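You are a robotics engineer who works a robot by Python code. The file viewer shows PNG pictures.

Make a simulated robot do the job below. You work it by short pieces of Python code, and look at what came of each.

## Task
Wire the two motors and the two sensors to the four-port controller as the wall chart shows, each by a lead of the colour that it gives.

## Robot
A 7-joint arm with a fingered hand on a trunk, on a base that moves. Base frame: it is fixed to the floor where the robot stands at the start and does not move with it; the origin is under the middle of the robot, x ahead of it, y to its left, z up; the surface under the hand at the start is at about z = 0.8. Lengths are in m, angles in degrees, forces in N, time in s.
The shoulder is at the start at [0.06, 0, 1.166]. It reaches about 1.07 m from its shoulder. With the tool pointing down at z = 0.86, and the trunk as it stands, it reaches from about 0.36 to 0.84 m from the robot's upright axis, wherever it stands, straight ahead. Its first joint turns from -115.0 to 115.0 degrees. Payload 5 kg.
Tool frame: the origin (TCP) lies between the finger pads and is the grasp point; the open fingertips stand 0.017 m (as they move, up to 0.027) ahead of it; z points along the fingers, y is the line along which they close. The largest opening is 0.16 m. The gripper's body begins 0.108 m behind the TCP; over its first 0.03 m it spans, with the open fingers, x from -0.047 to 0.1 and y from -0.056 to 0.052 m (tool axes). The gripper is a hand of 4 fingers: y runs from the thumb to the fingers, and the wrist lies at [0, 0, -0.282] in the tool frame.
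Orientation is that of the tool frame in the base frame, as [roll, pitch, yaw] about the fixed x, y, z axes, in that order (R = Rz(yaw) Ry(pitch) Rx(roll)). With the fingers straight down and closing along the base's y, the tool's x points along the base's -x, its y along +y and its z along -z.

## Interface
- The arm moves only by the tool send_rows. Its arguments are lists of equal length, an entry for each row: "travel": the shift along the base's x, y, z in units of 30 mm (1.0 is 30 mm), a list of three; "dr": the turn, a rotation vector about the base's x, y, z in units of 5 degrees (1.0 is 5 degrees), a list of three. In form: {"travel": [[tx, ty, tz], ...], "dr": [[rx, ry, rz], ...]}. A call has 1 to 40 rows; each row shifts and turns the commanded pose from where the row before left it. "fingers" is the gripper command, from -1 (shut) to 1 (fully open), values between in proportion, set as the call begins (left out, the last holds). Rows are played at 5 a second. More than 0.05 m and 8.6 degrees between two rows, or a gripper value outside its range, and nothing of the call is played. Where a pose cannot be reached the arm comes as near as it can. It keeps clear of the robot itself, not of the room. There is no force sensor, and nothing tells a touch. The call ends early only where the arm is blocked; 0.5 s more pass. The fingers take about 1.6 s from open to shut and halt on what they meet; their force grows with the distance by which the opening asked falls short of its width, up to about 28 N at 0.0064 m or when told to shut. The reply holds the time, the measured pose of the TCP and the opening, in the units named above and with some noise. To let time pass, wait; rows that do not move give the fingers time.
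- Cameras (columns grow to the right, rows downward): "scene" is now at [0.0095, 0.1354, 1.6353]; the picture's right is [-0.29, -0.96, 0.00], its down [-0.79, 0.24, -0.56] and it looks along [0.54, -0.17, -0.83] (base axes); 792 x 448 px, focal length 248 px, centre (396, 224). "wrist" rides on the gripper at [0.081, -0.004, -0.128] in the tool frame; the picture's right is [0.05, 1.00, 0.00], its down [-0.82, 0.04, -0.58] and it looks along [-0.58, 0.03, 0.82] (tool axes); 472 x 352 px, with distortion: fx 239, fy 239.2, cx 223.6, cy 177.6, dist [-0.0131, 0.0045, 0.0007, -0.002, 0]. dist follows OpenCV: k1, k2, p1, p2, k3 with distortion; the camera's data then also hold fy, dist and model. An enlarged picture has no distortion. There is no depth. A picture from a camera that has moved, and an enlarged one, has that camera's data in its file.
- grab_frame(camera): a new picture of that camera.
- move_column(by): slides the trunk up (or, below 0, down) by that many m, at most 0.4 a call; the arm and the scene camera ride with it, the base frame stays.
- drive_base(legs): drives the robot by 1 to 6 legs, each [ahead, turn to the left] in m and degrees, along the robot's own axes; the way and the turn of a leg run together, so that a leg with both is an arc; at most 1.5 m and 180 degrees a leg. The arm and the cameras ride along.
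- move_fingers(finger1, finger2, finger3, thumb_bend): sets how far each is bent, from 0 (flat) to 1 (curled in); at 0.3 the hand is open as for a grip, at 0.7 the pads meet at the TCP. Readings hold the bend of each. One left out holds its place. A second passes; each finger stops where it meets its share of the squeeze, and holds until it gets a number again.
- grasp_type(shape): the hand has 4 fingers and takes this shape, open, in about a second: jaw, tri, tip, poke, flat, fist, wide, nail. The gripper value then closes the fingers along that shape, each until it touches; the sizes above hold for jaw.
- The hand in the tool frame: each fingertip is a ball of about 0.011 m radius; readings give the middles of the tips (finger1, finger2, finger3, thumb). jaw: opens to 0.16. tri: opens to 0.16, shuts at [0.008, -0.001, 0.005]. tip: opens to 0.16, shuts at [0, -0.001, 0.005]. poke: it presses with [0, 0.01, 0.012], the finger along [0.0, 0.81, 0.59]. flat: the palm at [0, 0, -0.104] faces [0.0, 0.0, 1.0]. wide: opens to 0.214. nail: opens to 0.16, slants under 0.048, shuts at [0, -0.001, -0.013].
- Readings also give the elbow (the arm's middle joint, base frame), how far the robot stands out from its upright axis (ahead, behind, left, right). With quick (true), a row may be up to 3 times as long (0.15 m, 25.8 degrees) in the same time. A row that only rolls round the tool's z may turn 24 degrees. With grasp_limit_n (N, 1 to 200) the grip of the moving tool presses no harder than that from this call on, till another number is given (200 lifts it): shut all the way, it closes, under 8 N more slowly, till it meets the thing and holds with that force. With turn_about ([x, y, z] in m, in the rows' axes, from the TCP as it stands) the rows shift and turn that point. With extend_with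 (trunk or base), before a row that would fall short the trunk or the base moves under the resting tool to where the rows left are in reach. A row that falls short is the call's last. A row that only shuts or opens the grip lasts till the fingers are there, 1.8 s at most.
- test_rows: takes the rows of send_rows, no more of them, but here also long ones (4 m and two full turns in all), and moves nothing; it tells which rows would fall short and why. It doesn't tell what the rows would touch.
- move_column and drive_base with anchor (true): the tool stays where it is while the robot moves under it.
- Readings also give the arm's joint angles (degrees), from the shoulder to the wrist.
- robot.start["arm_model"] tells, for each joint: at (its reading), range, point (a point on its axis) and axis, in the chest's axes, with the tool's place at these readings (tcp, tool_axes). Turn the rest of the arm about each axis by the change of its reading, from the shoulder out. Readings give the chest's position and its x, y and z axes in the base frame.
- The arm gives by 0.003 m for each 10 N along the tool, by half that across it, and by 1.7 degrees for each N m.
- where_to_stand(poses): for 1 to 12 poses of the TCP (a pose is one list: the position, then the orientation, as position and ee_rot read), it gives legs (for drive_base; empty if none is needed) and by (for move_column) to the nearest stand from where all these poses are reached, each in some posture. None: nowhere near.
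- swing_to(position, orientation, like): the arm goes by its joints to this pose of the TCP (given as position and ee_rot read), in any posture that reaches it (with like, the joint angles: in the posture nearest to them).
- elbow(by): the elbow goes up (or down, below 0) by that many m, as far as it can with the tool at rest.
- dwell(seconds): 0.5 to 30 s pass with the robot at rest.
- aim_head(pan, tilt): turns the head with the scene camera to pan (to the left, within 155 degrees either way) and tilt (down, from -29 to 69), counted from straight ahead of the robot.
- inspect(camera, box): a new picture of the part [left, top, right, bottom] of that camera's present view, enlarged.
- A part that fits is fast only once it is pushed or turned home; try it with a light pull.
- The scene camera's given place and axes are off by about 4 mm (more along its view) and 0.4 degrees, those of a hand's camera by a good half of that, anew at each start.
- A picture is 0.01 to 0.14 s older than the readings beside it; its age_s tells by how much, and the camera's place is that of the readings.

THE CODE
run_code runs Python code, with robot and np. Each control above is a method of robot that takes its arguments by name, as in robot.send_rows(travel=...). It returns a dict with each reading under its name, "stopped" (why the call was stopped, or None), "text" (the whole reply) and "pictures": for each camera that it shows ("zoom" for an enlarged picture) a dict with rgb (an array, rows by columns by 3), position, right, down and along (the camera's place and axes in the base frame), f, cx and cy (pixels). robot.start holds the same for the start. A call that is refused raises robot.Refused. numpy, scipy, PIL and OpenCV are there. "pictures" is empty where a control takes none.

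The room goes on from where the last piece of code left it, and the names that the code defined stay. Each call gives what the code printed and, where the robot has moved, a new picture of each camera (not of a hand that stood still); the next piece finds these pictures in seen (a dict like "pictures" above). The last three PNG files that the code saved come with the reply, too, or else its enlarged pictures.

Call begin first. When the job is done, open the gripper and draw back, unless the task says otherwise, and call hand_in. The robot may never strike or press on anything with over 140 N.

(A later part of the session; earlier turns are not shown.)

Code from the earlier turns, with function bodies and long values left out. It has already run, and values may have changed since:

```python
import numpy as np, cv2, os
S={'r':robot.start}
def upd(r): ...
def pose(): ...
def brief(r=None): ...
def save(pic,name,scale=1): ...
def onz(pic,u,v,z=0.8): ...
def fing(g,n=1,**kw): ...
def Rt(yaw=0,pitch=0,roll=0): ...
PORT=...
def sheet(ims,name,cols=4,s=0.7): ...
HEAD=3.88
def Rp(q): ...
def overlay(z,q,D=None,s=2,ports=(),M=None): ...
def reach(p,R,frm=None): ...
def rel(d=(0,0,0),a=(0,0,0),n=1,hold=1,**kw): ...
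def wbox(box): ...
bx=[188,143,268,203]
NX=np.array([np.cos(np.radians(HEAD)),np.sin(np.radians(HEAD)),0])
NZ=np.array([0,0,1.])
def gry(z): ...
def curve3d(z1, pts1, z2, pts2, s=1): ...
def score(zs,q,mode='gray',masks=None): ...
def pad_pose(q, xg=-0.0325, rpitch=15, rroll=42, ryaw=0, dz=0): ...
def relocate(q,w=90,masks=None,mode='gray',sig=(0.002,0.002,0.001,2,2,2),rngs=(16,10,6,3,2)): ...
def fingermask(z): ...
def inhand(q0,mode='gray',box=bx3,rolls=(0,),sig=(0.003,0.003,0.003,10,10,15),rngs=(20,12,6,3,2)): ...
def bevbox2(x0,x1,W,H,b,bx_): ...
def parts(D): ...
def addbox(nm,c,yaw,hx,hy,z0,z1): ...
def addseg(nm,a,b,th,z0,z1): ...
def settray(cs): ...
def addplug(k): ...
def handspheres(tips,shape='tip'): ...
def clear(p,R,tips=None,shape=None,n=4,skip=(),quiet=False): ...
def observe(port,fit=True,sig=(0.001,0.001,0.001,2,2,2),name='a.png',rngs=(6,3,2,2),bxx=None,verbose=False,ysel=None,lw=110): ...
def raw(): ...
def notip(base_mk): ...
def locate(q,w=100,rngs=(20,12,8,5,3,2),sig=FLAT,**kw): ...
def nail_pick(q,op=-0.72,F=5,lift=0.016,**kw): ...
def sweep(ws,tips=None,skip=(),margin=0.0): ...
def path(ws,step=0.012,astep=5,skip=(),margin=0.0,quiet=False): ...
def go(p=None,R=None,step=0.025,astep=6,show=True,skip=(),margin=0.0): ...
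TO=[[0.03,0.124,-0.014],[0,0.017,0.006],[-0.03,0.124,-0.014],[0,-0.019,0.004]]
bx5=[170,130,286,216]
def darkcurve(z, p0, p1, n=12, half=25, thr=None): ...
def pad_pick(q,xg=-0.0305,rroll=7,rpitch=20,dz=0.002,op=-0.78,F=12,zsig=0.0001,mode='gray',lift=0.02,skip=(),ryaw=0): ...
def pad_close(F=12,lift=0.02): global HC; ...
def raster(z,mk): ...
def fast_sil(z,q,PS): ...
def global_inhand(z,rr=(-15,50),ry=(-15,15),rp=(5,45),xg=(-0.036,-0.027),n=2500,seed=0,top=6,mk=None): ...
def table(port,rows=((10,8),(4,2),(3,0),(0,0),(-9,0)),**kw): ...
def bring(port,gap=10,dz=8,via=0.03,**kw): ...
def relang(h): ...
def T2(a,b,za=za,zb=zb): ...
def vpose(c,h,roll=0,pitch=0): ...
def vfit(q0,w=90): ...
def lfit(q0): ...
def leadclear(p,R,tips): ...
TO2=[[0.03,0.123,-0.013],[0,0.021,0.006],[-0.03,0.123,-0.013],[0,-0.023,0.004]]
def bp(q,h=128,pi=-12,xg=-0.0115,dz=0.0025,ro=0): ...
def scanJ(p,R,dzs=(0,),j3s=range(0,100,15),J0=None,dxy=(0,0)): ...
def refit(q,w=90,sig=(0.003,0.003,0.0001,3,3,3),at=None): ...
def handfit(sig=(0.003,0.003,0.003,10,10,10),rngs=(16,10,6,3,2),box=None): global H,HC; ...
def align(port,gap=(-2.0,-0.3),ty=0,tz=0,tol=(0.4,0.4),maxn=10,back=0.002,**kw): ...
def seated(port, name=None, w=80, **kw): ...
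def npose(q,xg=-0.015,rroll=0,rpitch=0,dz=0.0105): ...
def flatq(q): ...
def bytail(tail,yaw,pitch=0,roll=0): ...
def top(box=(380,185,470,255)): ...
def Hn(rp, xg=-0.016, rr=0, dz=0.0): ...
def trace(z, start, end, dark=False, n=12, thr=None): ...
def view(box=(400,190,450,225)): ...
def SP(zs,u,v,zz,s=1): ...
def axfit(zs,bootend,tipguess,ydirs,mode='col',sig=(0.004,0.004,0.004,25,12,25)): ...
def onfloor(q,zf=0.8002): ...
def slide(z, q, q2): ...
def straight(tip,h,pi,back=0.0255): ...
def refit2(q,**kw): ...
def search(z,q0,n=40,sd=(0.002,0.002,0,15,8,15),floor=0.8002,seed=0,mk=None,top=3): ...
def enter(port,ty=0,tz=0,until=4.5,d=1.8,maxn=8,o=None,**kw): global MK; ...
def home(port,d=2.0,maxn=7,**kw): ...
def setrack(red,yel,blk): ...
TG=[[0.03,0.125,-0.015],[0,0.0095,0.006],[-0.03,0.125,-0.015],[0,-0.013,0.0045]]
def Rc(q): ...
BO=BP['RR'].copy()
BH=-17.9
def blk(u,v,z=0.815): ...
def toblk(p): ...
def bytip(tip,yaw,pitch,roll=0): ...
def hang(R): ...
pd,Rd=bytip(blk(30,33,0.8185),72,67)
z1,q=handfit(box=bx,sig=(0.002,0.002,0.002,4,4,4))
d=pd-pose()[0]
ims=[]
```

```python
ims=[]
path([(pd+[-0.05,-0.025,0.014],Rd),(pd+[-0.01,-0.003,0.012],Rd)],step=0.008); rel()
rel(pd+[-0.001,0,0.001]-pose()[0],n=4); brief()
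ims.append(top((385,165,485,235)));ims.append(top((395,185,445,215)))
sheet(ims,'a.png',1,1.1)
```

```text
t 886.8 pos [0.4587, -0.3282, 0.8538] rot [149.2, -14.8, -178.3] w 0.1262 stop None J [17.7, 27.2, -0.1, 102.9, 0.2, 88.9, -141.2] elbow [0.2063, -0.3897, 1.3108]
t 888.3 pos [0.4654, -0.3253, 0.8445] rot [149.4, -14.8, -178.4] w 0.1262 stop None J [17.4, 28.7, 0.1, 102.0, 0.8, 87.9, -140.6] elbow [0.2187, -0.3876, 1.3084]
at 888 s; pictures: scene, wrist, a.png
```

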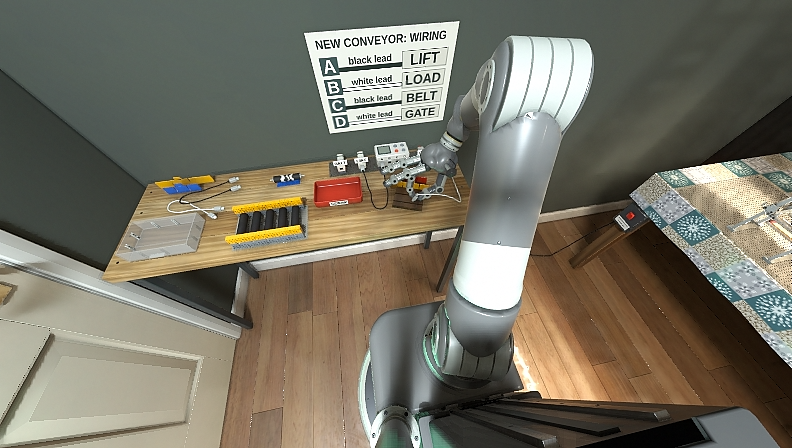

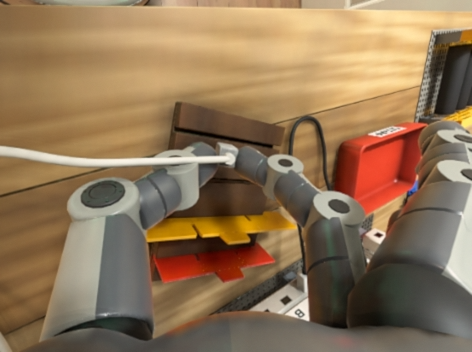

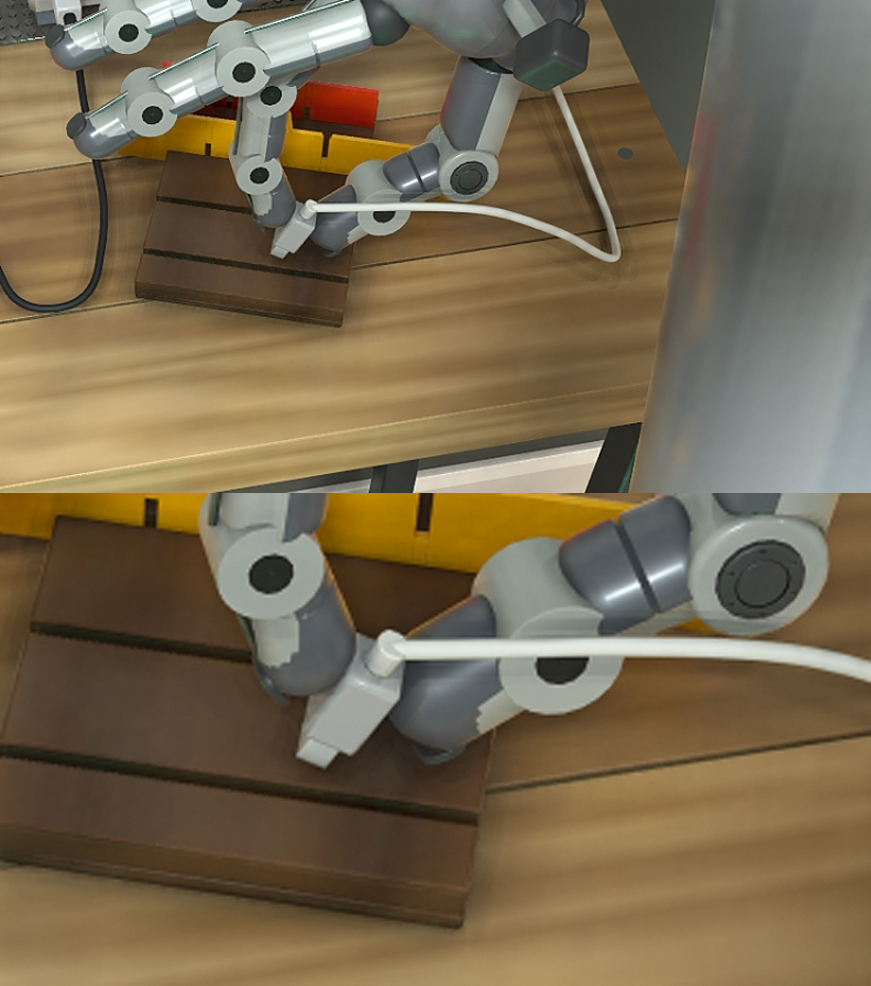

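```python
rel([0,0,-0.0012]); ims=[]
upd(robot.move_fingers(finger2=0.5)); print(S['r']['fingertips']); ims.append(top((395,185,445,215)))
ims.append(wbox(bx5)['rgb'])
sheet(ims,'a.png',1,1.1); brief()
```

```text
[[0.0302, 0.1239, -0.0125], [-0.0002, 0.0302, 0.0072], [-0.0298, 0.125, -0.0154], [-0.0002, -0.0184, 0.0036]]
t 890.1 pos [0.4665, -0.3248, 0.8444] rot [149.3, -14.7, -178.4] w 0.1304 stop None J [17.4, 28.8, 0.2, 102.1, 1.0, 87.7, -140.6] elbow [0.2213, -0.3862, 1.3069]
at 890 s; pictures: scene, wrist, a.png
```

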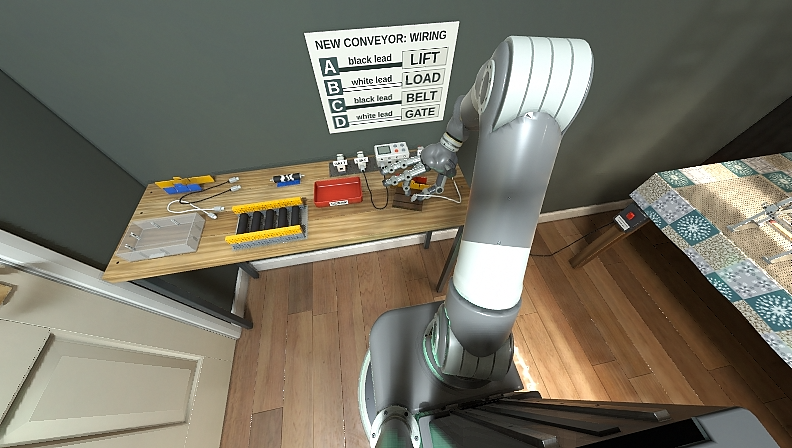

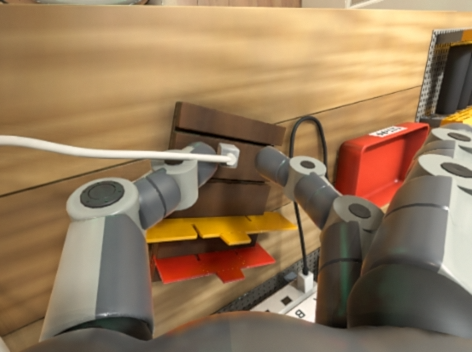

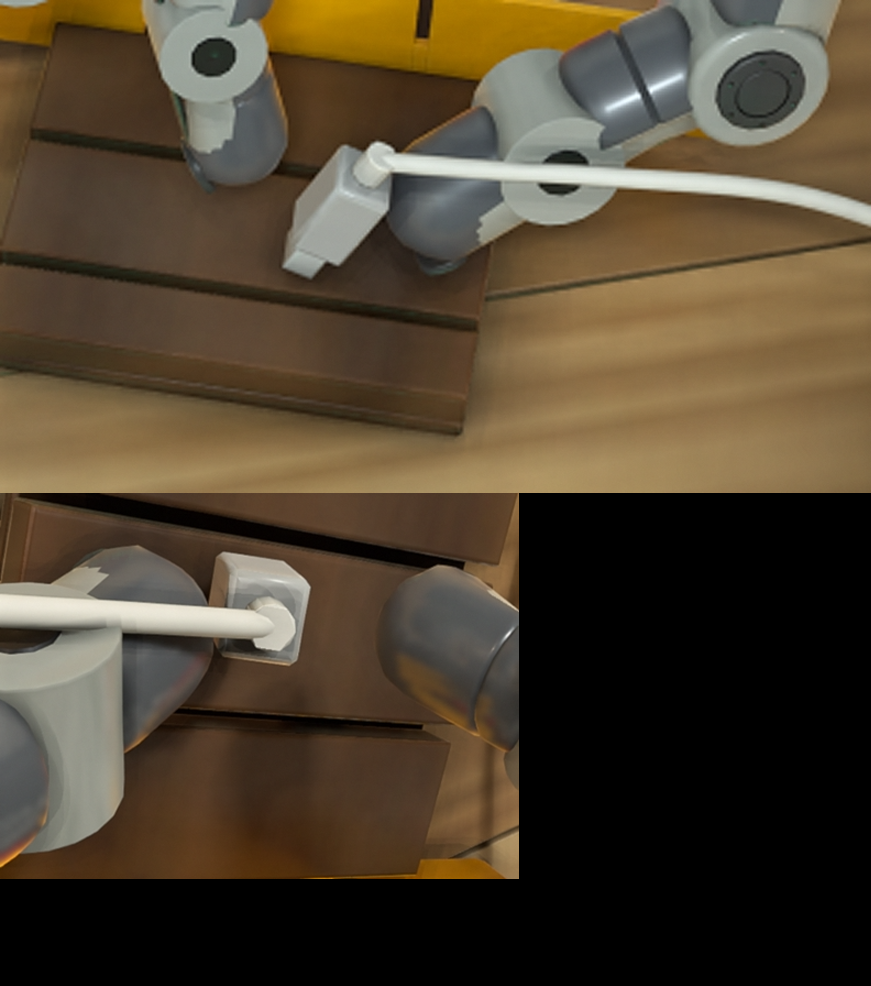

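```python
ims=[]
dv=blk(0,1000)-blk(0,0); du=blk(1000,0)-blk(0,0)
for i in range(2):
    p0,R0=pose(); clear(p0-dv*0.012,R0)
    rel(-dv*0.012+du*0.001,n=3); ims.append(top((395,185,445,215)))
sheet(ims,'a.png',1,1.0); brief()
```

```text
[(0.8, 'block', 'thumbnail'), (13.0, 'yel', 'thumbdrum2'), (15.6, 'table', 'thumbnail'), (43.2, 'yeltab', 'thumbdrum1')]
[(10.0, 'block', 'thumbnail'), (15.4, 'yel', 'thumbdrum2'), (16.9, 'table', 'thumbnail'), (49.0, 'yeltab', 'thumb0')]
t 892.2 pos [0.4608, -0.3464, 0.8451] rot [149.6, -14.7, -178.5] w 0.1332 stop None J [19.3, 28.7, -0.4, 102.0, -0.6, 88.8, -142.7] elbow [0.217, -0.3946, 1.3057]
at 892 s; pictures: scene, wrist, a.png
```

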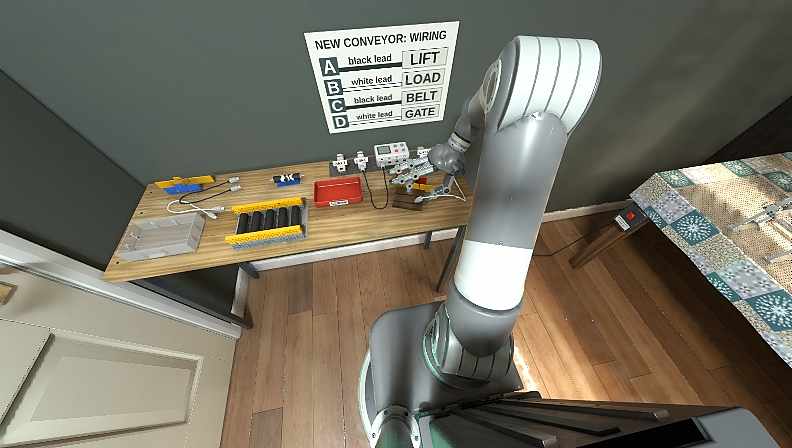

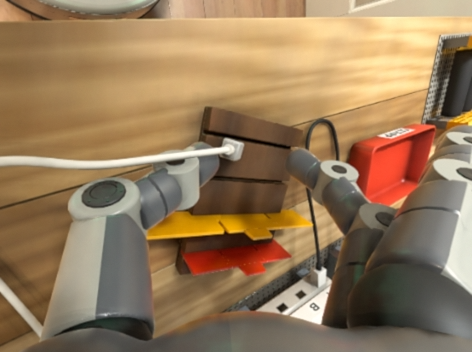

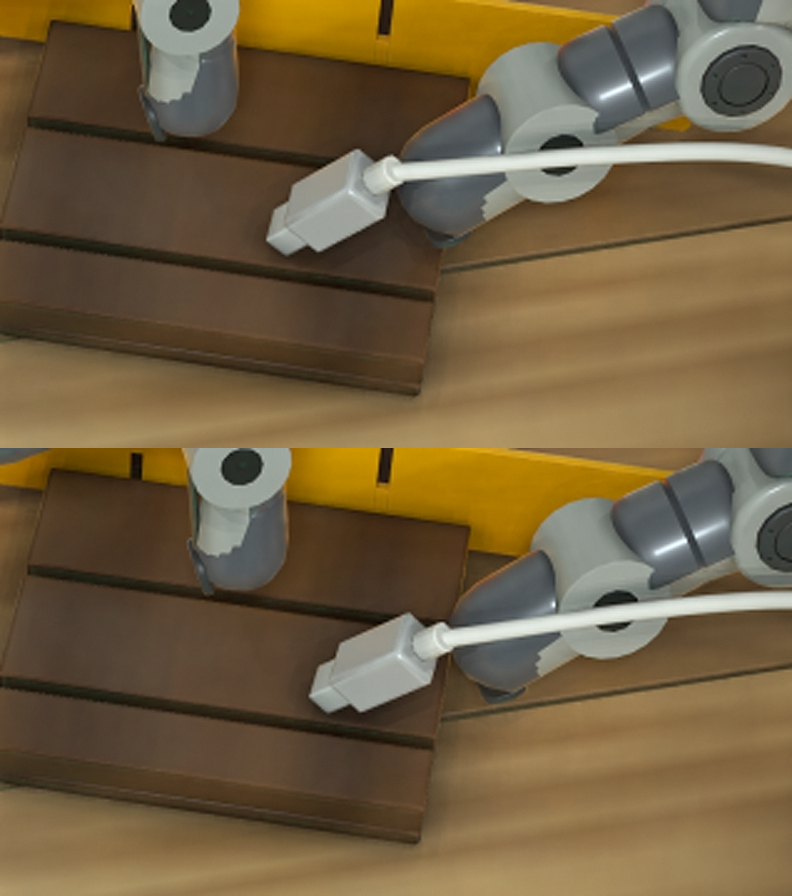

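```python
ims=[]
p0,R0=pose()
path([(p0+[0,0,-0.013]-dv*0.001,R0)],step=0.004); rel(); ims.append(top((395,185,445,215)))
p0,R0=pose(); clear(p0+du*0.008,R0)
path([(p0+du*0.007+[0,0,0.002],R0)],step=0.004); rel(); ims.append(top((395,185,445,215)))
sheet(ims,'a.png',1,1.0); brief(); clear(*pose())
```

```text
t 893.6 pos [0.4599, -0.3488, 0.832] rot [149.8, -14.8, -178.5] w 0.1332 stop None J [19.4, 29.8, -0.4, 102.5, 0.1, 86.9, -142.6] elbow [0.224, -0.3956, 1.3022]
[(3.6, 'block', 'thumb0'), (4.5, 'table', 'thumbnail'), (6.7, 'yel', 'thumb1'), (44.2, 'yeltab', 'f2_0')]
t 894.7 pos [0.4676, -0.3516, 0.8335] rot [149.8, -14.8, -178.5] w 0.1335 stop None J [19.4, 30.5, -0.3, 100.8, -0.4, 87.9, -142.6] elbow [0.2259, -0.3959, 1.2996]
t 895.2 pos [0.4673, -0.3515, 0.8336] rot [149.9, -14.6, -178.5] w 0.1335 stop None J [19.4, 30.5, -0.3, 100.9, -0.4, 87.9, -142.6] elbow [0.2259, -0.3959, 1.2996]
[(4.7, 'block', 'thumb0'), (6.1, 'table', 'thumbnail'), (7.5, 'yel', 'thumb1'), (44.6, 'yeltab', 'f2_0')]
at 895 s; pictures: scene, wrist, a.png
```

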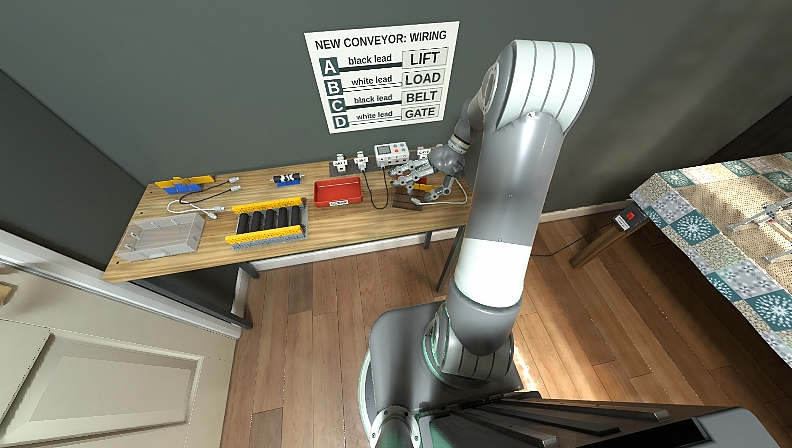

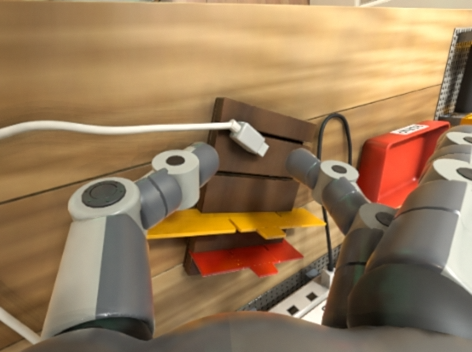

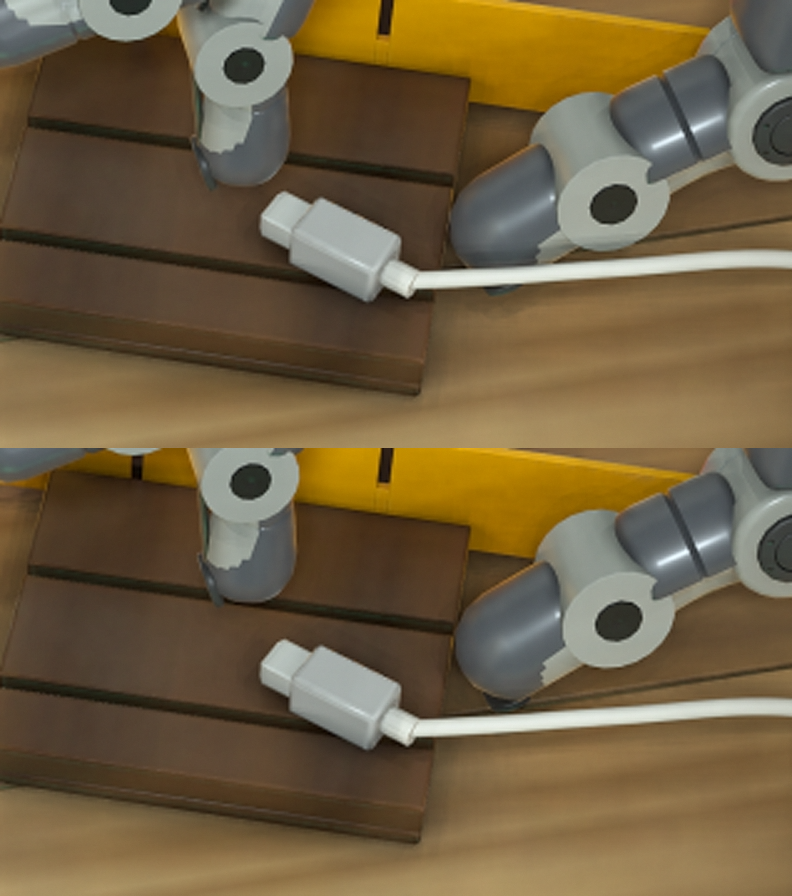

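```python
p0,R0=pose()
path([(p0+du*0.003+[0,0,0.05],R0)],step=0.01)
Rl=Rt(70,15,10); pl=blk(22,-5,0.885); print(reach(pl,Rl))
print('TO',TO,'\nTG',TG,'\nTO2',TO2)
for rr in (10,15,20):
  for rp in (15,25,35):
    print('rr',rr,'rp',rp)
    for gap,dz in ((10,8),(3,0),(-9,0)):
        qq=np.r_[PORT['B']-NX*(0.009+gap/1000)+NZ*dz/1000,HEAD,0,0]
        p,R=pad_pose(qq,xg=-0.0305,rroll=rr,rpitch=rp,dz=0.001); print('  ',gap,end=' '); clear(p,R,tips=TG)
```

```text
t 896.9 pos [0.4694, -0.3507, 0.8821] rot [150.0, -14.6, -178.5] w 0.1335 stop None J [19.9, 26.8, 0.3, 98.6, -4.0, 94.8, -142.6] elbow [0.2046, -0.3938, 1.3101]
every row is in reach
fingertips at the last pose, as now bent (base frame): [[0.318, -0.344, 0.915], [0.397, -0.333, 0.889], [0.339, -0.29, 0.93], [0.461, -0.353, 0.88]]
TO [[0.03, 0.124, -0.014], [0, 0.017, 0.006], [-0.03, 0.124, -0.014], [0, -0.019, 0.004]] 
TG [[0.03, 0.125, -0.015], [0, 0.0095, 0.006], [-0.03, 0.125, -0.015], [0, -0.013, 0.0045]] 
TO2 [[0.03, 0.123, -0.013], [0, 0.021, 0.006], [-0.03, 0.123, -0.013], [0, -0.023, 0.004]]
rr 10 rp 15
   10 [(-0.4, 'red', 'thumb0'), (8.7, 'bootA', 'f2_0'), (15.7, 'block', 'thumbnail'), (17.7, 'redtab', 'thumbdrum1')]
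   3 [(0.8, 'bootA', 'f2_0'), (2.8, 'red', 'thumb0'), (11.3, 'plugA', 'f2_0'), (12.4, 'LIFTlab', 'f3_0')]
   -9 [(-0.9, 'bootA', 'f2_0'), (0.2, 'plugA', 'f2_0'), (3.7, 'LIFTlab', 'f3_0'), (13.9, 'red', 'thumbdrum1')]
rr 10 rp 25
   10 [(-0.5, 'red', 'thumb0'), (8.8, 'bootA', 'f2_0'), (13.4, 'redtab', 'thumb1'), (16.7, 'block', 'thumbnail')]
   3 [(1.0, 'bootA', 'f2_0'), (1.6, 'red', 'thumb0'), (8.4, 'redtab', 'thumbdrum2'), (11.9, 'plugA', 'f2_0')]
   -9 [(-1.2, 'bootA', 'f2_0'), (0.8, 'plugA', 'f2_0'), (9.6, 'LIFTlab', 'f3_0'), (12.1, 'red', 'thumbdrum1')]
rr 10 rp 35
   10 [(-0.7, 'red', 'thumb0'), (8.9, 'bootA', 'f2_0'), (9.2, 'redtab', 'thumb1'), (18.1, 'block', 'thumbnail')]
   3 [(-0.0, 'red', 'thumbdrum1'), (1.2, 'bootA', 'f2_0'), (1.7, 'redtab', 'thumbdrum2'), (12.1, 'plugA', 'f2_0')]
   -9 [(-1.8, 'bootA', 'f2_0'), (1.3, 'plugA', 'f2_0'), (9.1, 'red', 'thumbdrum1'), (11.8, 'redtab', 'thumb1')]
rr 15 rp 15
   10 [(-1.0, 'red', 'thumb0'), (9.5, 'bootA', 'f2_0'), (14.0, 'redtab', 'thumb1'), (15.5, 'block', 'thumbnail')]
   3 [(2.0, 'bootA', 'f2_0'), (2.5, 'red', 'thumb0'), (11.7, 'plugA', 'f2_0'), (12.1, 'redtab', 'thumbdrum2')]
   -9 [(0.7, 'bootA', 'f2_0'), (0.9, 'plugA', 'f2_0'), (12.8, 'LIFTlab', 'f3_0'), (13.5, 'red', 'thumbdrum1')]
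rr 15 rp 25
   10 [(-1.2, 'red', 'thumb0'), (9.4, 'redtab', 'thumb1'), (9.5, 'bootA', 'f2_0'), (16.5, 'block', 'thumbnail')]
   3 [(0.9, 'red', 'thumbdrum1'), (2.1, 'bootA', 'f2_0'), (5.3, 'redtab', 'thumbdrum2'), (12.0, 'plugA', 'f2_0')]
   -9 [(0.5, 'bootA', 'f2_0'), (1.4, 'plugA', 'f2_0'), (11.9, 'red', 'thumbdrum1'), (16.1, 'block', 'thumbdrum1')]
rr 15 rp 35
   10 [(-1.8, 'red', 'thumb0'), (4.9, 'redtab', 'thumb1'), (9.4, 'bootA', 'f2_0'), (17.6, 'block', 'thumb0')]
   3 [(-0.3, 'red', 'thumb0'), (0.1, 'redtab', 'thumbdrum2'), (2.2, 'bootA', 'f2_0'), (11.7, 'block', 'thumb0')]
   -9 [(0.0, 'bootA', 'f2_0'), (1.8, 'plugA', 'f2_0'), (8.2, 'red', 'thumbdrum1'), (8.6, 'redtab', 'thumb1')]
rr 20 rp 15
   10 [(-1.5, 'red', 'thumb0'), (10.0, 'bootA', 'f2_0'), (10.2, 'redtab', 'thumbdrum2'), (15.8, 'block', 'thumbnail')]
   3 [(2.2, 'red', 'thumb0'), (3.2, 'bootA', 'f2_0'), (10.6, 'redtab', 'thumbdrum2'), (11.3, 'block', 'thumb0')]
   -9 [(1.8, 'plugA', 'f2_0'), (2.1, 'bootA', 'f2_0'), (13.2, 'red', 'thumbdrum1'), (16.3, 'block', 'thumbdrum1')]
rr 20 rp 25
   10 [(-2.1, 'red', 'thumb0'), (4.7, 'redtab', 'thumbdrum2'), (9.9, 'bootA', 'f2_0'), (16.7, 'block', 'thumbnail')]
   3 [(0.6, 'red', 'thumbdrum1'), (3.3, 'bootA', 'f2_0'), (4.3, 'redtab', 'thumb1'), (11.0, 'block', 'thumb0')]
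   -9 [(1.8, 'bootA', 'f2_0'), (2.2, 'plugA', 'f2_0'), (11.1, 'red', 'thumbdrum1'), (14.0, 'block', 'thumbdrum1')]
rr 20 rp 35
   10 [(-2.7, 'red', 'thumb0'), (-0.6, 'redtab', 'thumbdrum2'), (9.9, 'bootA', 'f2_0'), (16.7, 'block', 'thumb0')]
   3 [(-3.2, 'redtab', 'thumb1'), (-0.9, 'red', 'thumb0'), (3.3, 'bootA', 'f2_0'), (10.4, 'block', 'thumb0')]
   -9 [(1.5, 'bootA', 'f2_0'), (2.4, 'plugA', 'f2_0'), (6.2, 'redtab', 'thumb1'), (7.4, 'red', 'thumbdrum1')]
at 897 s; pictures: scene, wrist
```

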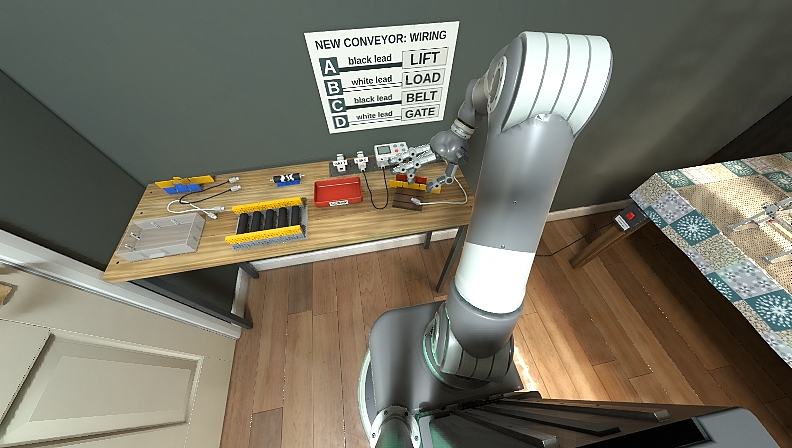

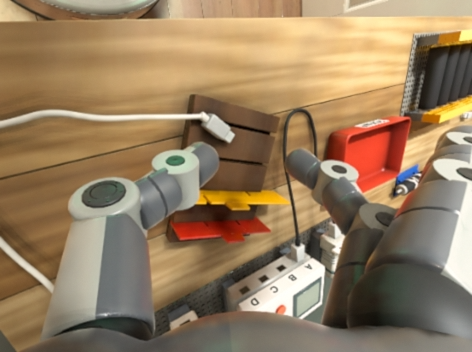

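```python
p0,R0=pose()
Rb=Rt(BH,0,0)
path([(blk(55,50,0.90),Rb)],step=0.015)
fing(0.5,2,grasp_limit_n=8); upd(robot.move_fingers(finger1=0,finger3=0)); upd(robot.move_fingers(finger1=0,finger3=0)); T=np.array(S['r']['fingertips']); print(T)
pg=blk(55,50,0.8145)-Rb@((T[1]+T[3])/2*[1,1,1]); print(pg); clear(pg,Rb,n=6)
rel(); sheet([top((375,165,475,235))],'a.png',1,1.0)
```

```text
t 899.0 pos [0.4925, -0.3051, 0.9007] rot [179.8, 0.2, 162.2] w 0.1335 stop None J [-3.0, 13.9, -3.3, 107.2, -17.9, 69.0, -88.9] elbow [0.1327, -0.3201, 1.3532]
g 0.5 w 0.1187 bend [0.01, 0.4, 0.01, 0.4] tips [[0.0296, 0.125, -0.015], [0.0003, 0.0701, 0.0066], [-0.0299, 0.125, -0.0146], [0.0004, -0.0721, 0.004]]
[[ 0.0304  0.1261 -0.017 ]
 [ 0.0003  0.0701  0.0066]
 [-0.0296  0.1266 -0.0161]
 [ 0.0004 -0.0721  0.004 ]]
[ 0.4936 -0.3047  0.8198]
[(-0.8, 'table', 'f2nail'), (8.6, 'block', 'thumb0'), (15.9, 'tray3', 'f1_0'), (19.4, 'tray0', 'f1_0'), (19.7, 'yel', 'thumbdrum1'), (34.6, 'bootA', 'f3_drum1')]
at 903 s; pictures: scene, wrist, a.png
```

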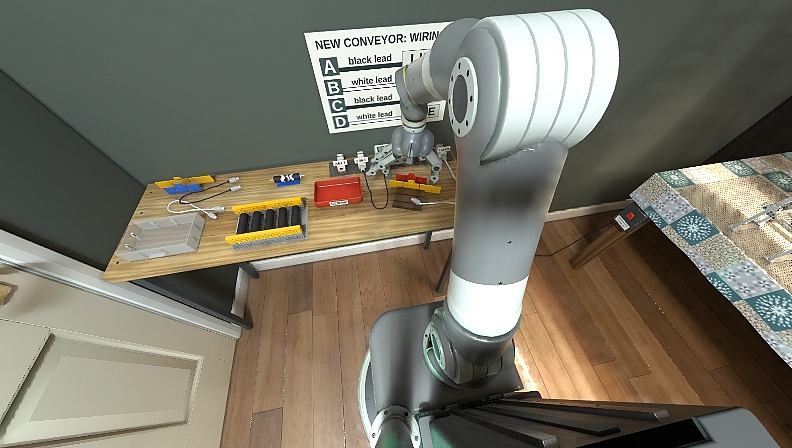

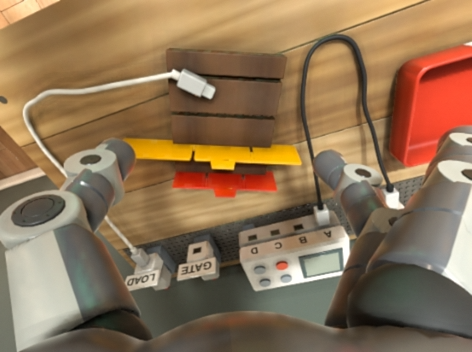

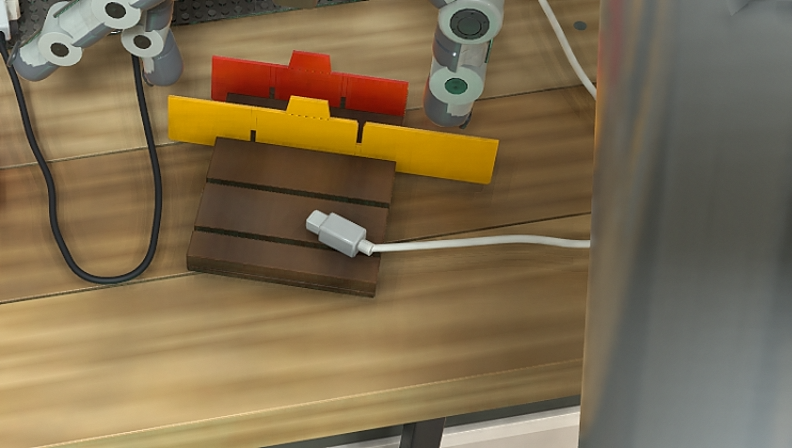

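```python
fing(0.4,2,grasp_limit_n=8); upd(robot.move_fingers(finger1=0,finger3=0)); T=np.array(S['r']['fingertips'])
pg=blk(48,114,0.8168)-Rb@T[1]; clear(pg,Rb,n=6)
path([(pg+[0,0,0.025],Rb)],step=0.012); rel(); d=pg-pose()[0]; rel(d,n=4); brief()
sheet([top((375,165,475,235))],'a.png',1,1.0)
```

```text
g 0.4 w 0.1126 bend [0.02, 0.42, 0.01, 0.42] tips [[0.0305, 0.1234, -0.0133], [0.0001, 0.0668, 0.0067], [-0.0302, 0.1241, -0.0139], [0.0006, -0.0684, 0.0044]]
[(2.6, 'table', 'thumbnail'), (3.1, 'block', 'f2_0'), (21.9, 'tray3', 'f1_0'), (22.5, 'yel', 'f3_drum1'), (23.8, 'tray0', 'f1_0'), (39.5, 'bootA', 'f3_0')]
t 907.0 pos [0.4848, -0.3069, 0.8492] rot [179.9, -0.4, 162.3] w 0.1639 stop None J [-2.5, 16.9, -3.0, 111.5, -14.9, 60.7, -86.9] elbow [0.1518, -0.3202, 1.3437]
t 909.4 pos [0.486, -0.3079, 0.8237] rot [180.0, -0.5, 162.2] w 0.1646 stop None J [-2.3, 19.2, -2.8, 112.6, -13.5, 56.7, -85.7] elbow [0.171, -0.3194, 1.337]
at 909 s; pictures: scene, wrist, a.png
```

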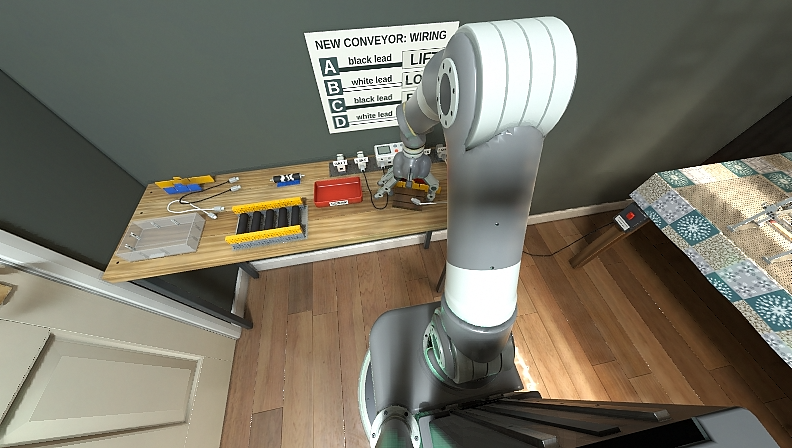

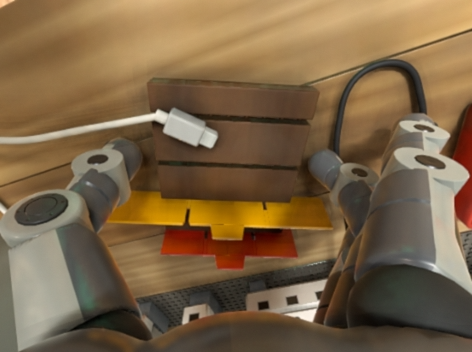

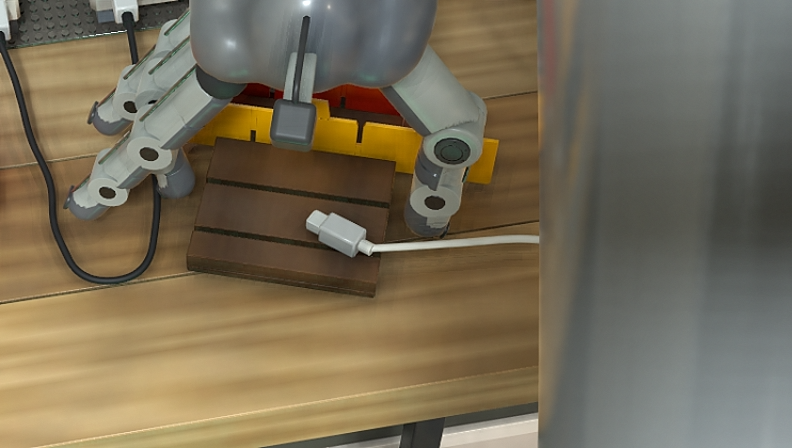

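```python
rel(dv*0.0015)
fing(0.2,3,grasp_limit_n=9); fing(0.1,2)
p0,R0=pose(); n=6
upd(robot.send_rows(travel=[(-du*0.022/n/0.03).tolist()]*n+[[0,0,0]],dr=[[0,0,7/n/5]]*n+[[0,0,0]])); brief()
fing(0.42,2); rel([0,0,0.06],n=5); brief()
zb=wbox([110,40,340,211]); save(zb,'a.png',2)
```

```text
g 0.2 w 0.0929 bend [0.12, 0.47, 0.15, 0.46] tips [[0.03, 0.1139, -0.006], [0.0, 0.0563, 0.0057], [-0.0299, 0.1099, -0.0028], [0.0003, -0.0621, 0.0033]]
g 0.1 w 0.0924 bend [0.12, 0.48, 0.14, 0.47] tips [[0.0297, 0.1117, -0.0046], [0.0001, 0.0544, 0.006], [-0.0297, 0.1092, -0.0038], [0.0001, -0.0615, 0.0035]]
t 914.6 pos [0.4667, -0.3008, 0.8236] rot [-179.9, -0.1, 169.1] w 0.0916 stop None J [-2.2, 16.8, -1.3, 116.2, -14.2, 55.0, -90.1] elbow [0.1511, -0.3186, 1.3457]
g 0.42 w 0.1123 bend [0.03, 0.42, 0.02, 0.42] tips [[0.03, 0.1221, -0.0116], [0.0, 0.0677, 0.0056], [-0.0299, 0.1236, -0.0152], [-0.0002, -0.069, 0.0047]]
t 917.7 pos [0.4655, -0.2979, 0.8818] rot [180.0, -0.1, 169.2] w 0.1123 stop None J [-2.3, 11.8, -1.1, 113.1, -17.3, 64.7, -92.8] elbow [0.121, -0.3225, 1.3574]
at 918 s; pictures: scene, wrist, a.png
```

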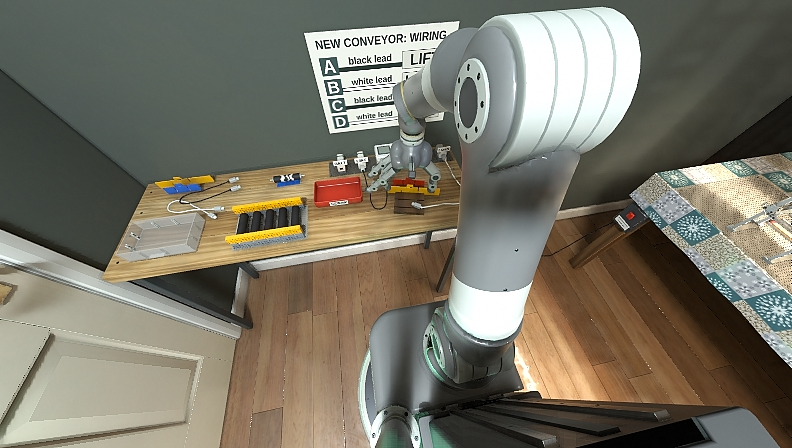

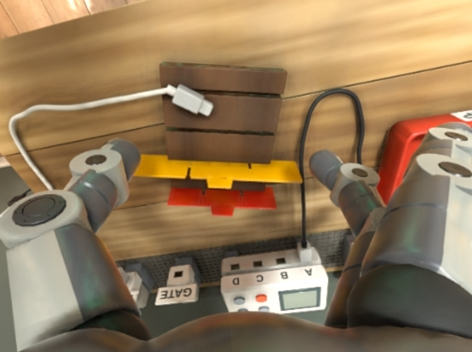

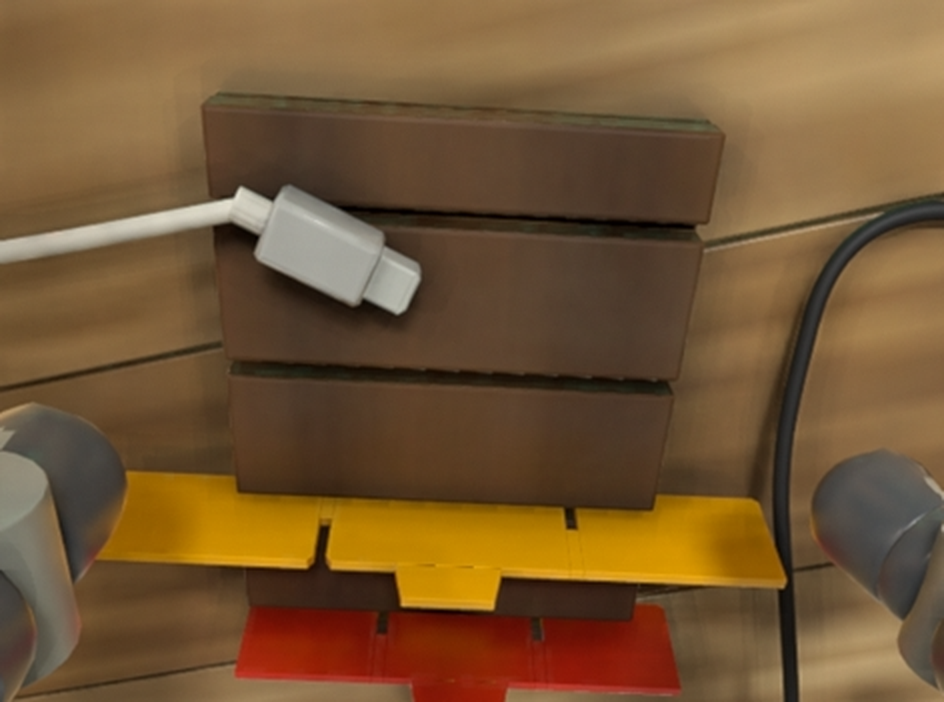

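```python
def P2(z,u,v,h,s=2): return onz(z,(u+0.5)/s-0.5,(v+0.5)/s-0.5,h)
def newrack(RR,RL):
    global BO,BH,du,dv
    BO=np.array(RR); e=np.array(RL)-BO; BH=np.degrees(np.arctan2(e[1],e[0]))-90
    du=blk(1000,0)-blk(0,0); dv=blk(0,1000)-blk(0,0)
    setrack((blk(123.3,-5)[:2],blk(125,107)[:2]),(blk(89,-55)[:2],blk(90,123.3)[:2]),(blk(70,50)[:2],BH)); addbox('block',blk(70,50),BH,0.070,0.050,0.8,0.815)
    print('BO',BO.round(4),'BH',round(BH,1),'len',round(np.linalg.norm(e)*1000,1),'centre',blk(70,50).round(4))
newrack(P2(zb,202,105,0.815),P2(zb,724,133,0.815))
print([toblk(P2(zb,*a)) for a in ((785,586,0.836),(236,677,0.836),(681,693,0.836),(402,608,0.847),(494,610,0.847))])
no=P2(zb,410,290,0.8215); re=P2(zb,270,225,0.8215); d=(no-re)/np.linalg.norm(no-re)
q=np.r_[no-d*0.009,np.degrees(np.arctan2(d[1],d[0])),0,0]; q[2]=0.8212
z,q=refit(q,sig=(0.003,0.003,0.0001,5,0.5,0.5)); print(toblk(q[:3]),'joint',toblk(q[:3]-Rp(q)[:,0]*0.029),'rear',toblk(q[:3]-Rp(q)[:,0]*0.022))
for u,v in ((200,215),(100,236),(0,252)): print(toblk(P2(zb,u,v,0.821)))
save({'rgb':overlay(z,q,s=2)},'a.png')
```

```text
BO [ 0.4094 -0.3421  0.815 ] BH -10.8 len 98.2 centre [ 0.4875 -0.3061  0.815 ]
[array([ 89.9, 125.9]), array([123.2,  -0.2]), array([123.4, 108.2]), array([91.8, 40. ]), array([91.4, 59.8])]
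score 0.89 [ 0.4426 -0.3157  0.8212 54.8375  0.1298  0.0306]
[27.7 32.1] joint [15.7  5.7] rear [18.6 12.1]
[18.4 -1. ]
[ 23.4 -20.8]
[ 27.5 -40.9]
at 918 s; pictures: a.png
```

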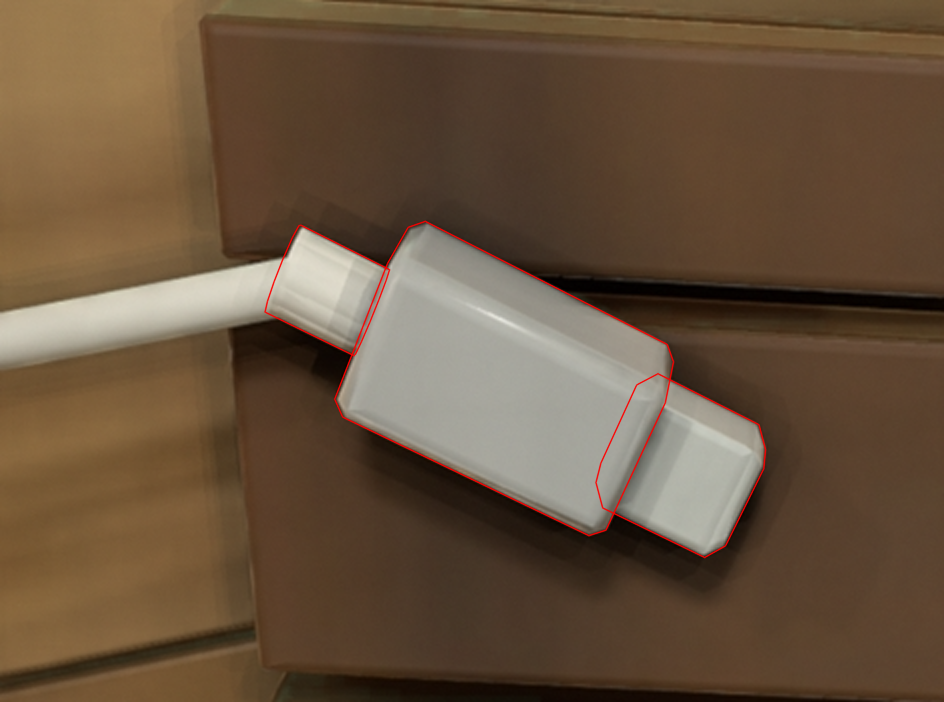

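```python
def qat(ur,vr,h):  # plug with its rear face's middle at (ur,vr)
    return np.r_[blk(ur,vr,0.8212)+0.022*np.array([np.cos(np.radians(h)),np.sin(np.radians(h)),0]),h,0,0]
for ur,vr,h in ((18,-5,79),(12,-5,79),(9,-5,70),(9,-5,79),(4,-2,55),(0,0,35)):
    for rr,rp in ((13,15),(15,22),(18,22)):
        p,R=pad_pose(qat(ur,vr,h),xg=-0.0305,rroll=rr,rpitch=rp,dz=0.002); print(ur,vr,h,rr,rp,end=' '); clear(p,R,tips=TO,n=3)
p,R=pad_pose(qat(10,-5,79),xg=-0.0305,rroll=15,rpitch=22,dz=0.002); print(reach(p,R)); scanJ(p,R,j3s=(0,15,30))
```

```text
18 -5 79 13 15 [(2.2, 'block', 'thumb0'), (3.2, 'table', 'thumbnail'), (4.2, 'yel', 'thumb1')]
18 -5 79 15 22 [(0.8, 'yel', 'thumb1'), (2.1, 'block', 'thumb0'), (3.0, 'table', 'thumbnail')]
18 -5 79 18 22 [(-2.9, 'yel', 'thumb1'), (1.9, 'block', 'thumb0'), (1.9, 'table', 'thumbnail')]
12 -5 79 13 15 [(2.2, 'block', 'thumb0'), (3.2, 'table', 'thumbnail'), (6.3, 'yel', 'thumbdrum2')]
12 -5 79 15 22 [(0.4, 'yel', 'thumbdrum2'), (2.1, 'block', 'thumb0'), (3.0, 'table', 'thumbnail')]
12 -5 79 18 22 [(-1.6, 'yel', 'thumbdrum2'), (1.9, 'block', 'thumb0'), (1.9, 'table', 'thumbnail')]
9 -5 70 13 15 [(3.2, 'table', 'thumbnail'), (4.9, 'block', 'thumb0'), (10.5, 'yel', 'thumbdrum2')]
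9 -5 70 15 22 [(3.0, 'table', 'thumbnail'), (4.8, 'block', 'thumb0'), (7.9, 'yel', 'thumb1')]
9 -5 70 18 22 [(1.9, 'table', 'thumbnail'), (4.1, 'yel', 'thumb1'), (4.5, 'block', 'thumb0')]
9 -5 79 13 15 [(2.2, 'block', 'thumb0'), (3.2, 'table', 'thumbnail'), (6.8, 'yel', 'thumbdrum2')]
9 -5 79 15 22 [(2.1, 'block', 'thumb0'), (2.3, 'yel', 'thumbdrum2'), (3.0, 'table', 'thumbnail')]
9 -5 79 18 22 [(1.1, 'yel', 'thumb1'), (1.9, 'block', 'thumb0'), (1.9, 'table', 'thumbnail')]
4 -2 55 13 15 [(3.2, 'table', 'thumbnail'), (5.8, 'block', 'thumb0'), (19.9, 'yel', 'thumbdrum2')]
4 -2 55 15 22 [(3.0, 'table', 'thumbnail'), (5.7, 'block', 'thumb0'), (19.3, 'yel', 'thumbdrum2')]
4 -2 55 18 22 [(1.9, 'table', 'thumbnail'), (5.4, 'block', 'thumb0'), (16.1, 'yel', 'thumbdrum2')]
0 0 35 13 15 [(3.2, 'table', 'thumbnail'), (7.3, 'block', 'thumb0'), (37.6, 'yel', 'thumbdrum2')]
0 0 35 15 22 [(3.0, 'table', 'thumbnail'), (7.2, 'block', 'thumb0'), (40.2, 'yel', 'thumbdrum2')]
0 0 35 18 22 [(1.9, 'table', 'thumbnail'), (6.8, 'block', 'thumb0'), (38.5, 'yel', 'thumbdrum2')]
every row is in reach
fingertips at the last pose, as now bent (base frame): [[0.297, -0.37, 0.86], [0.354, -0.346, 0.841], [0.312, -0.317, 0.885], [0.483, -0.372, 0.807]]
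0 0 [  20.   21.    0.  114.    2.   75. -218.] 0.0 [ 0.17 -0.39  1.33]
0 15 [  33.   22.   15.  114.   -3.   73. -212.] 0.0 [ 0.16 -0.41  1.33]
0 30 [  46.   24.   30.  114.   -9.   72. -206.] 0.0 [ 0.16 -0.45  1.33]
at 918 s; pictures: scene, wrist
```

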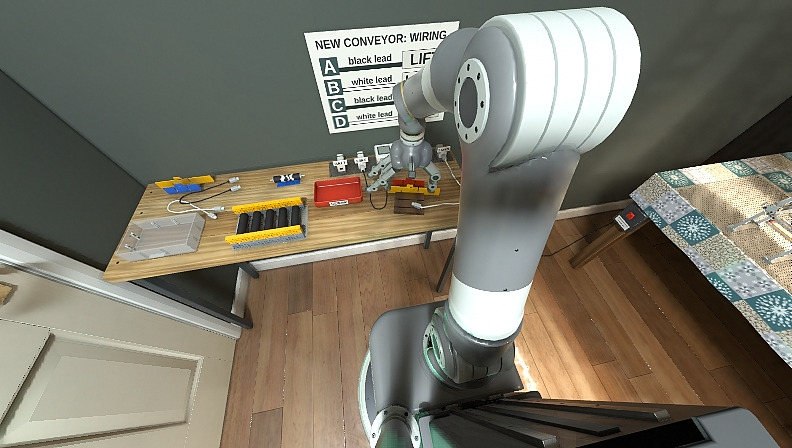

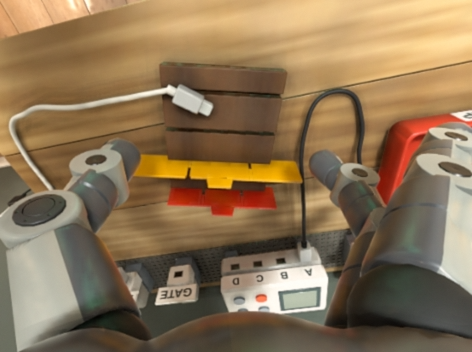

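```python
qP=q.copy()
fing(-0.78,3,grasp_limit_n=5); upd(robot.move_fingers(finger1=0,finger3=0))
pg,Rg=vpose(blk(22,-17,0.8205),80,5,8); clear(pg,Rg)
path([(np.array([0.43,-0.34,0.89]),Rt(35,4,2)),(pg+[0,0,0.045],Rg)],step=0.015,astep=6); path([(pg+[0,0,0.02],Rg)]); rel(); brief()
z,q=refit(qP,sig=(0.003,0.003,0.0001,3,0.5,0.5),w=130); save({'rgb':overlay(z,q,s=2)},'a.png')
```

```text
g -0.78 w 0.0174 bend [0.02, 0.66, 0.01, 0.66] tips [[0.03, 0.1243, -0.0147], [0.0003, 0.0189, 0.0066], [-0.03, 0.125, -0.0152], [-0.0003, -0.0203, 0.0038]]
[(3.3, 'table', 'thumbnail'), (4.6, 'block', 'thumb0'), (8.1, 'yel', 'thumb1'), (28.3, 'yeltab', 'thumbdrum2')]
t 925.9 pos [0.4284, -0.3644, 0.872] rot [174.9, 7.8, -100.2] w 0.1354 stop None J [75.8, 32.5, 78.4, 116.5, -46.5, 73.2, -172.6] elbow [0.1067, -0.5244, 1.3101]
t 927.0 pos [0.4288, -0.3644, 0.8434] rot [174.7, 8.3, -99.8] w 0.1354 stop None J [74.4, 37.0, 77.4, 117.9, -50.7, 71.0, -168.8] elbow [0.1179, -0.5501, 1.2889]
t 927.4 pos [0.4289, -0.3642, 0.8434] rot [174.8, 8.3, -99.8] w 0.1354 stop None J [74.4, 37.0, 77.4, 117.9, -50.7, 71.0, -168.7] elbow [0.1179, -0.5501, 1.2889]
score 0.96 [ 0.4434 -0.3181  0.8212 55.2764  0.4252 -0.1396]
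at 927 s; pictures: scene, wrist, a.png
```

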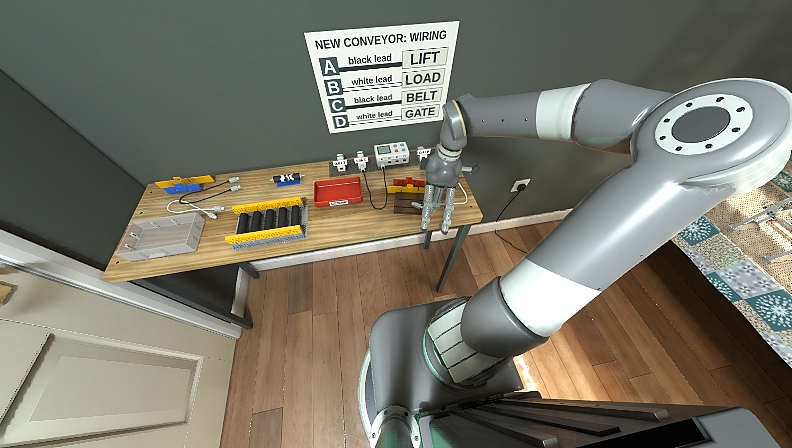

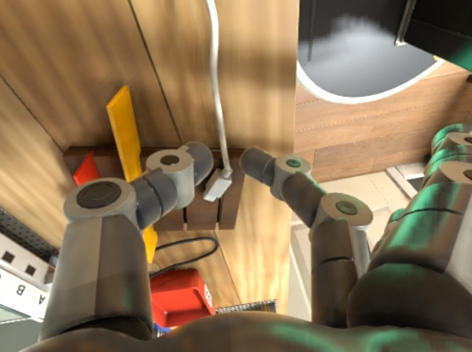

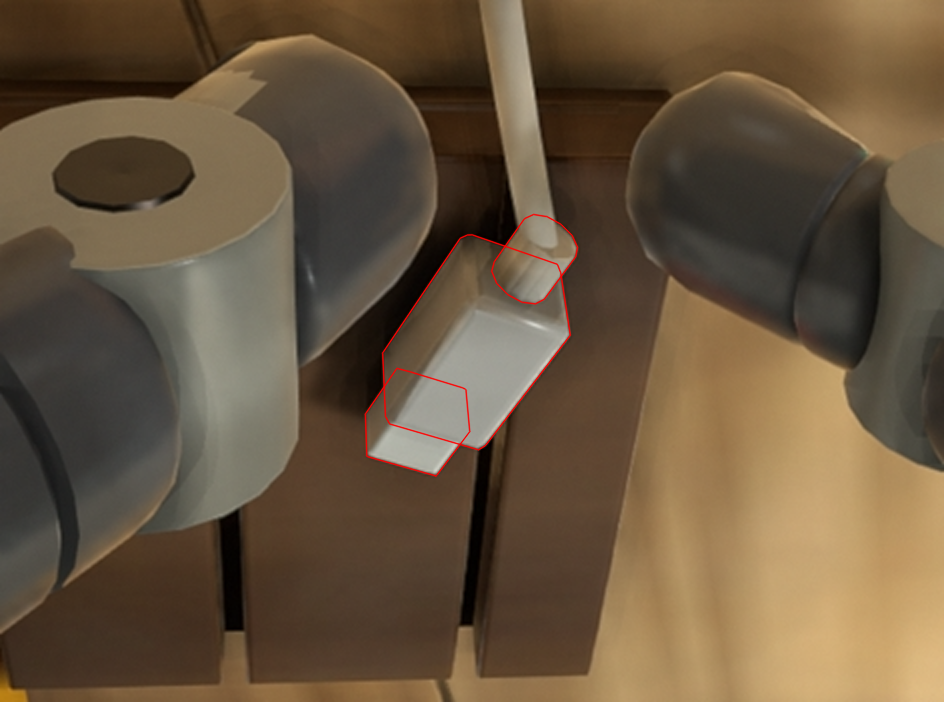

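```python
print([toblk(P2(z,*a)) for a in ((450,157,0.815),(620,157,0.815),(591,673,0.815),(670,270,0.815),(502,0,0.8205),(515,100,0.8208))], 'joint',toblk(q[:3]-Rp(q)[:,0]*0.029))
c=P2(z,502,0,0.8205); e=P2(z,515,100,0.8208); e=(c-e)/np.linalg.norm(c-e); c=c+e*((toblk(c)[1]+19)/1000)/-(e@dv); print(toblk(c))
pg,Rg=vpose(c,80,5,8); rel(pg-pose()[0],n=4); brief()
z0=wbox(bx5); fing(-1,2,grasp_limit_n=5); z1=wbox(bx5); sheet([z0['rgb'],z1['rgb']],'a.png',2,1.3)
```

```text
[array([27.9, -2.5]), array([ 9.2, -2.7]), array([ 1.4, 95.7]), array([ 1.2, 14.1]), array([ 24.5, -26.4]), array([ 22.3, -14.7])] joint [17.1  3.5]
[ 23.1 -19. ]
t 928.7 pos [0.4289, -0.3673, 0.8257] rot [174.8, 8.3, -99.8] w 0.1354 stop None J [73.2, 38.3, 75.3, 118.9, -51.8, 68.6, -167.3] elbow [0.1243, -0.5518, 1.2822]
g -1 w 0.0 bend [0.08, 0.69, 0.07, 0.7] tips [[0.0302, 0.1176, -0.0091], [0.0004, 0.0104, 0.0068], [-0.0305, 0.1181, -0.0087], [-0.0003, -0.0119, 0.0045]]
at 930 s; pictures: scene, wrist, a.png
```

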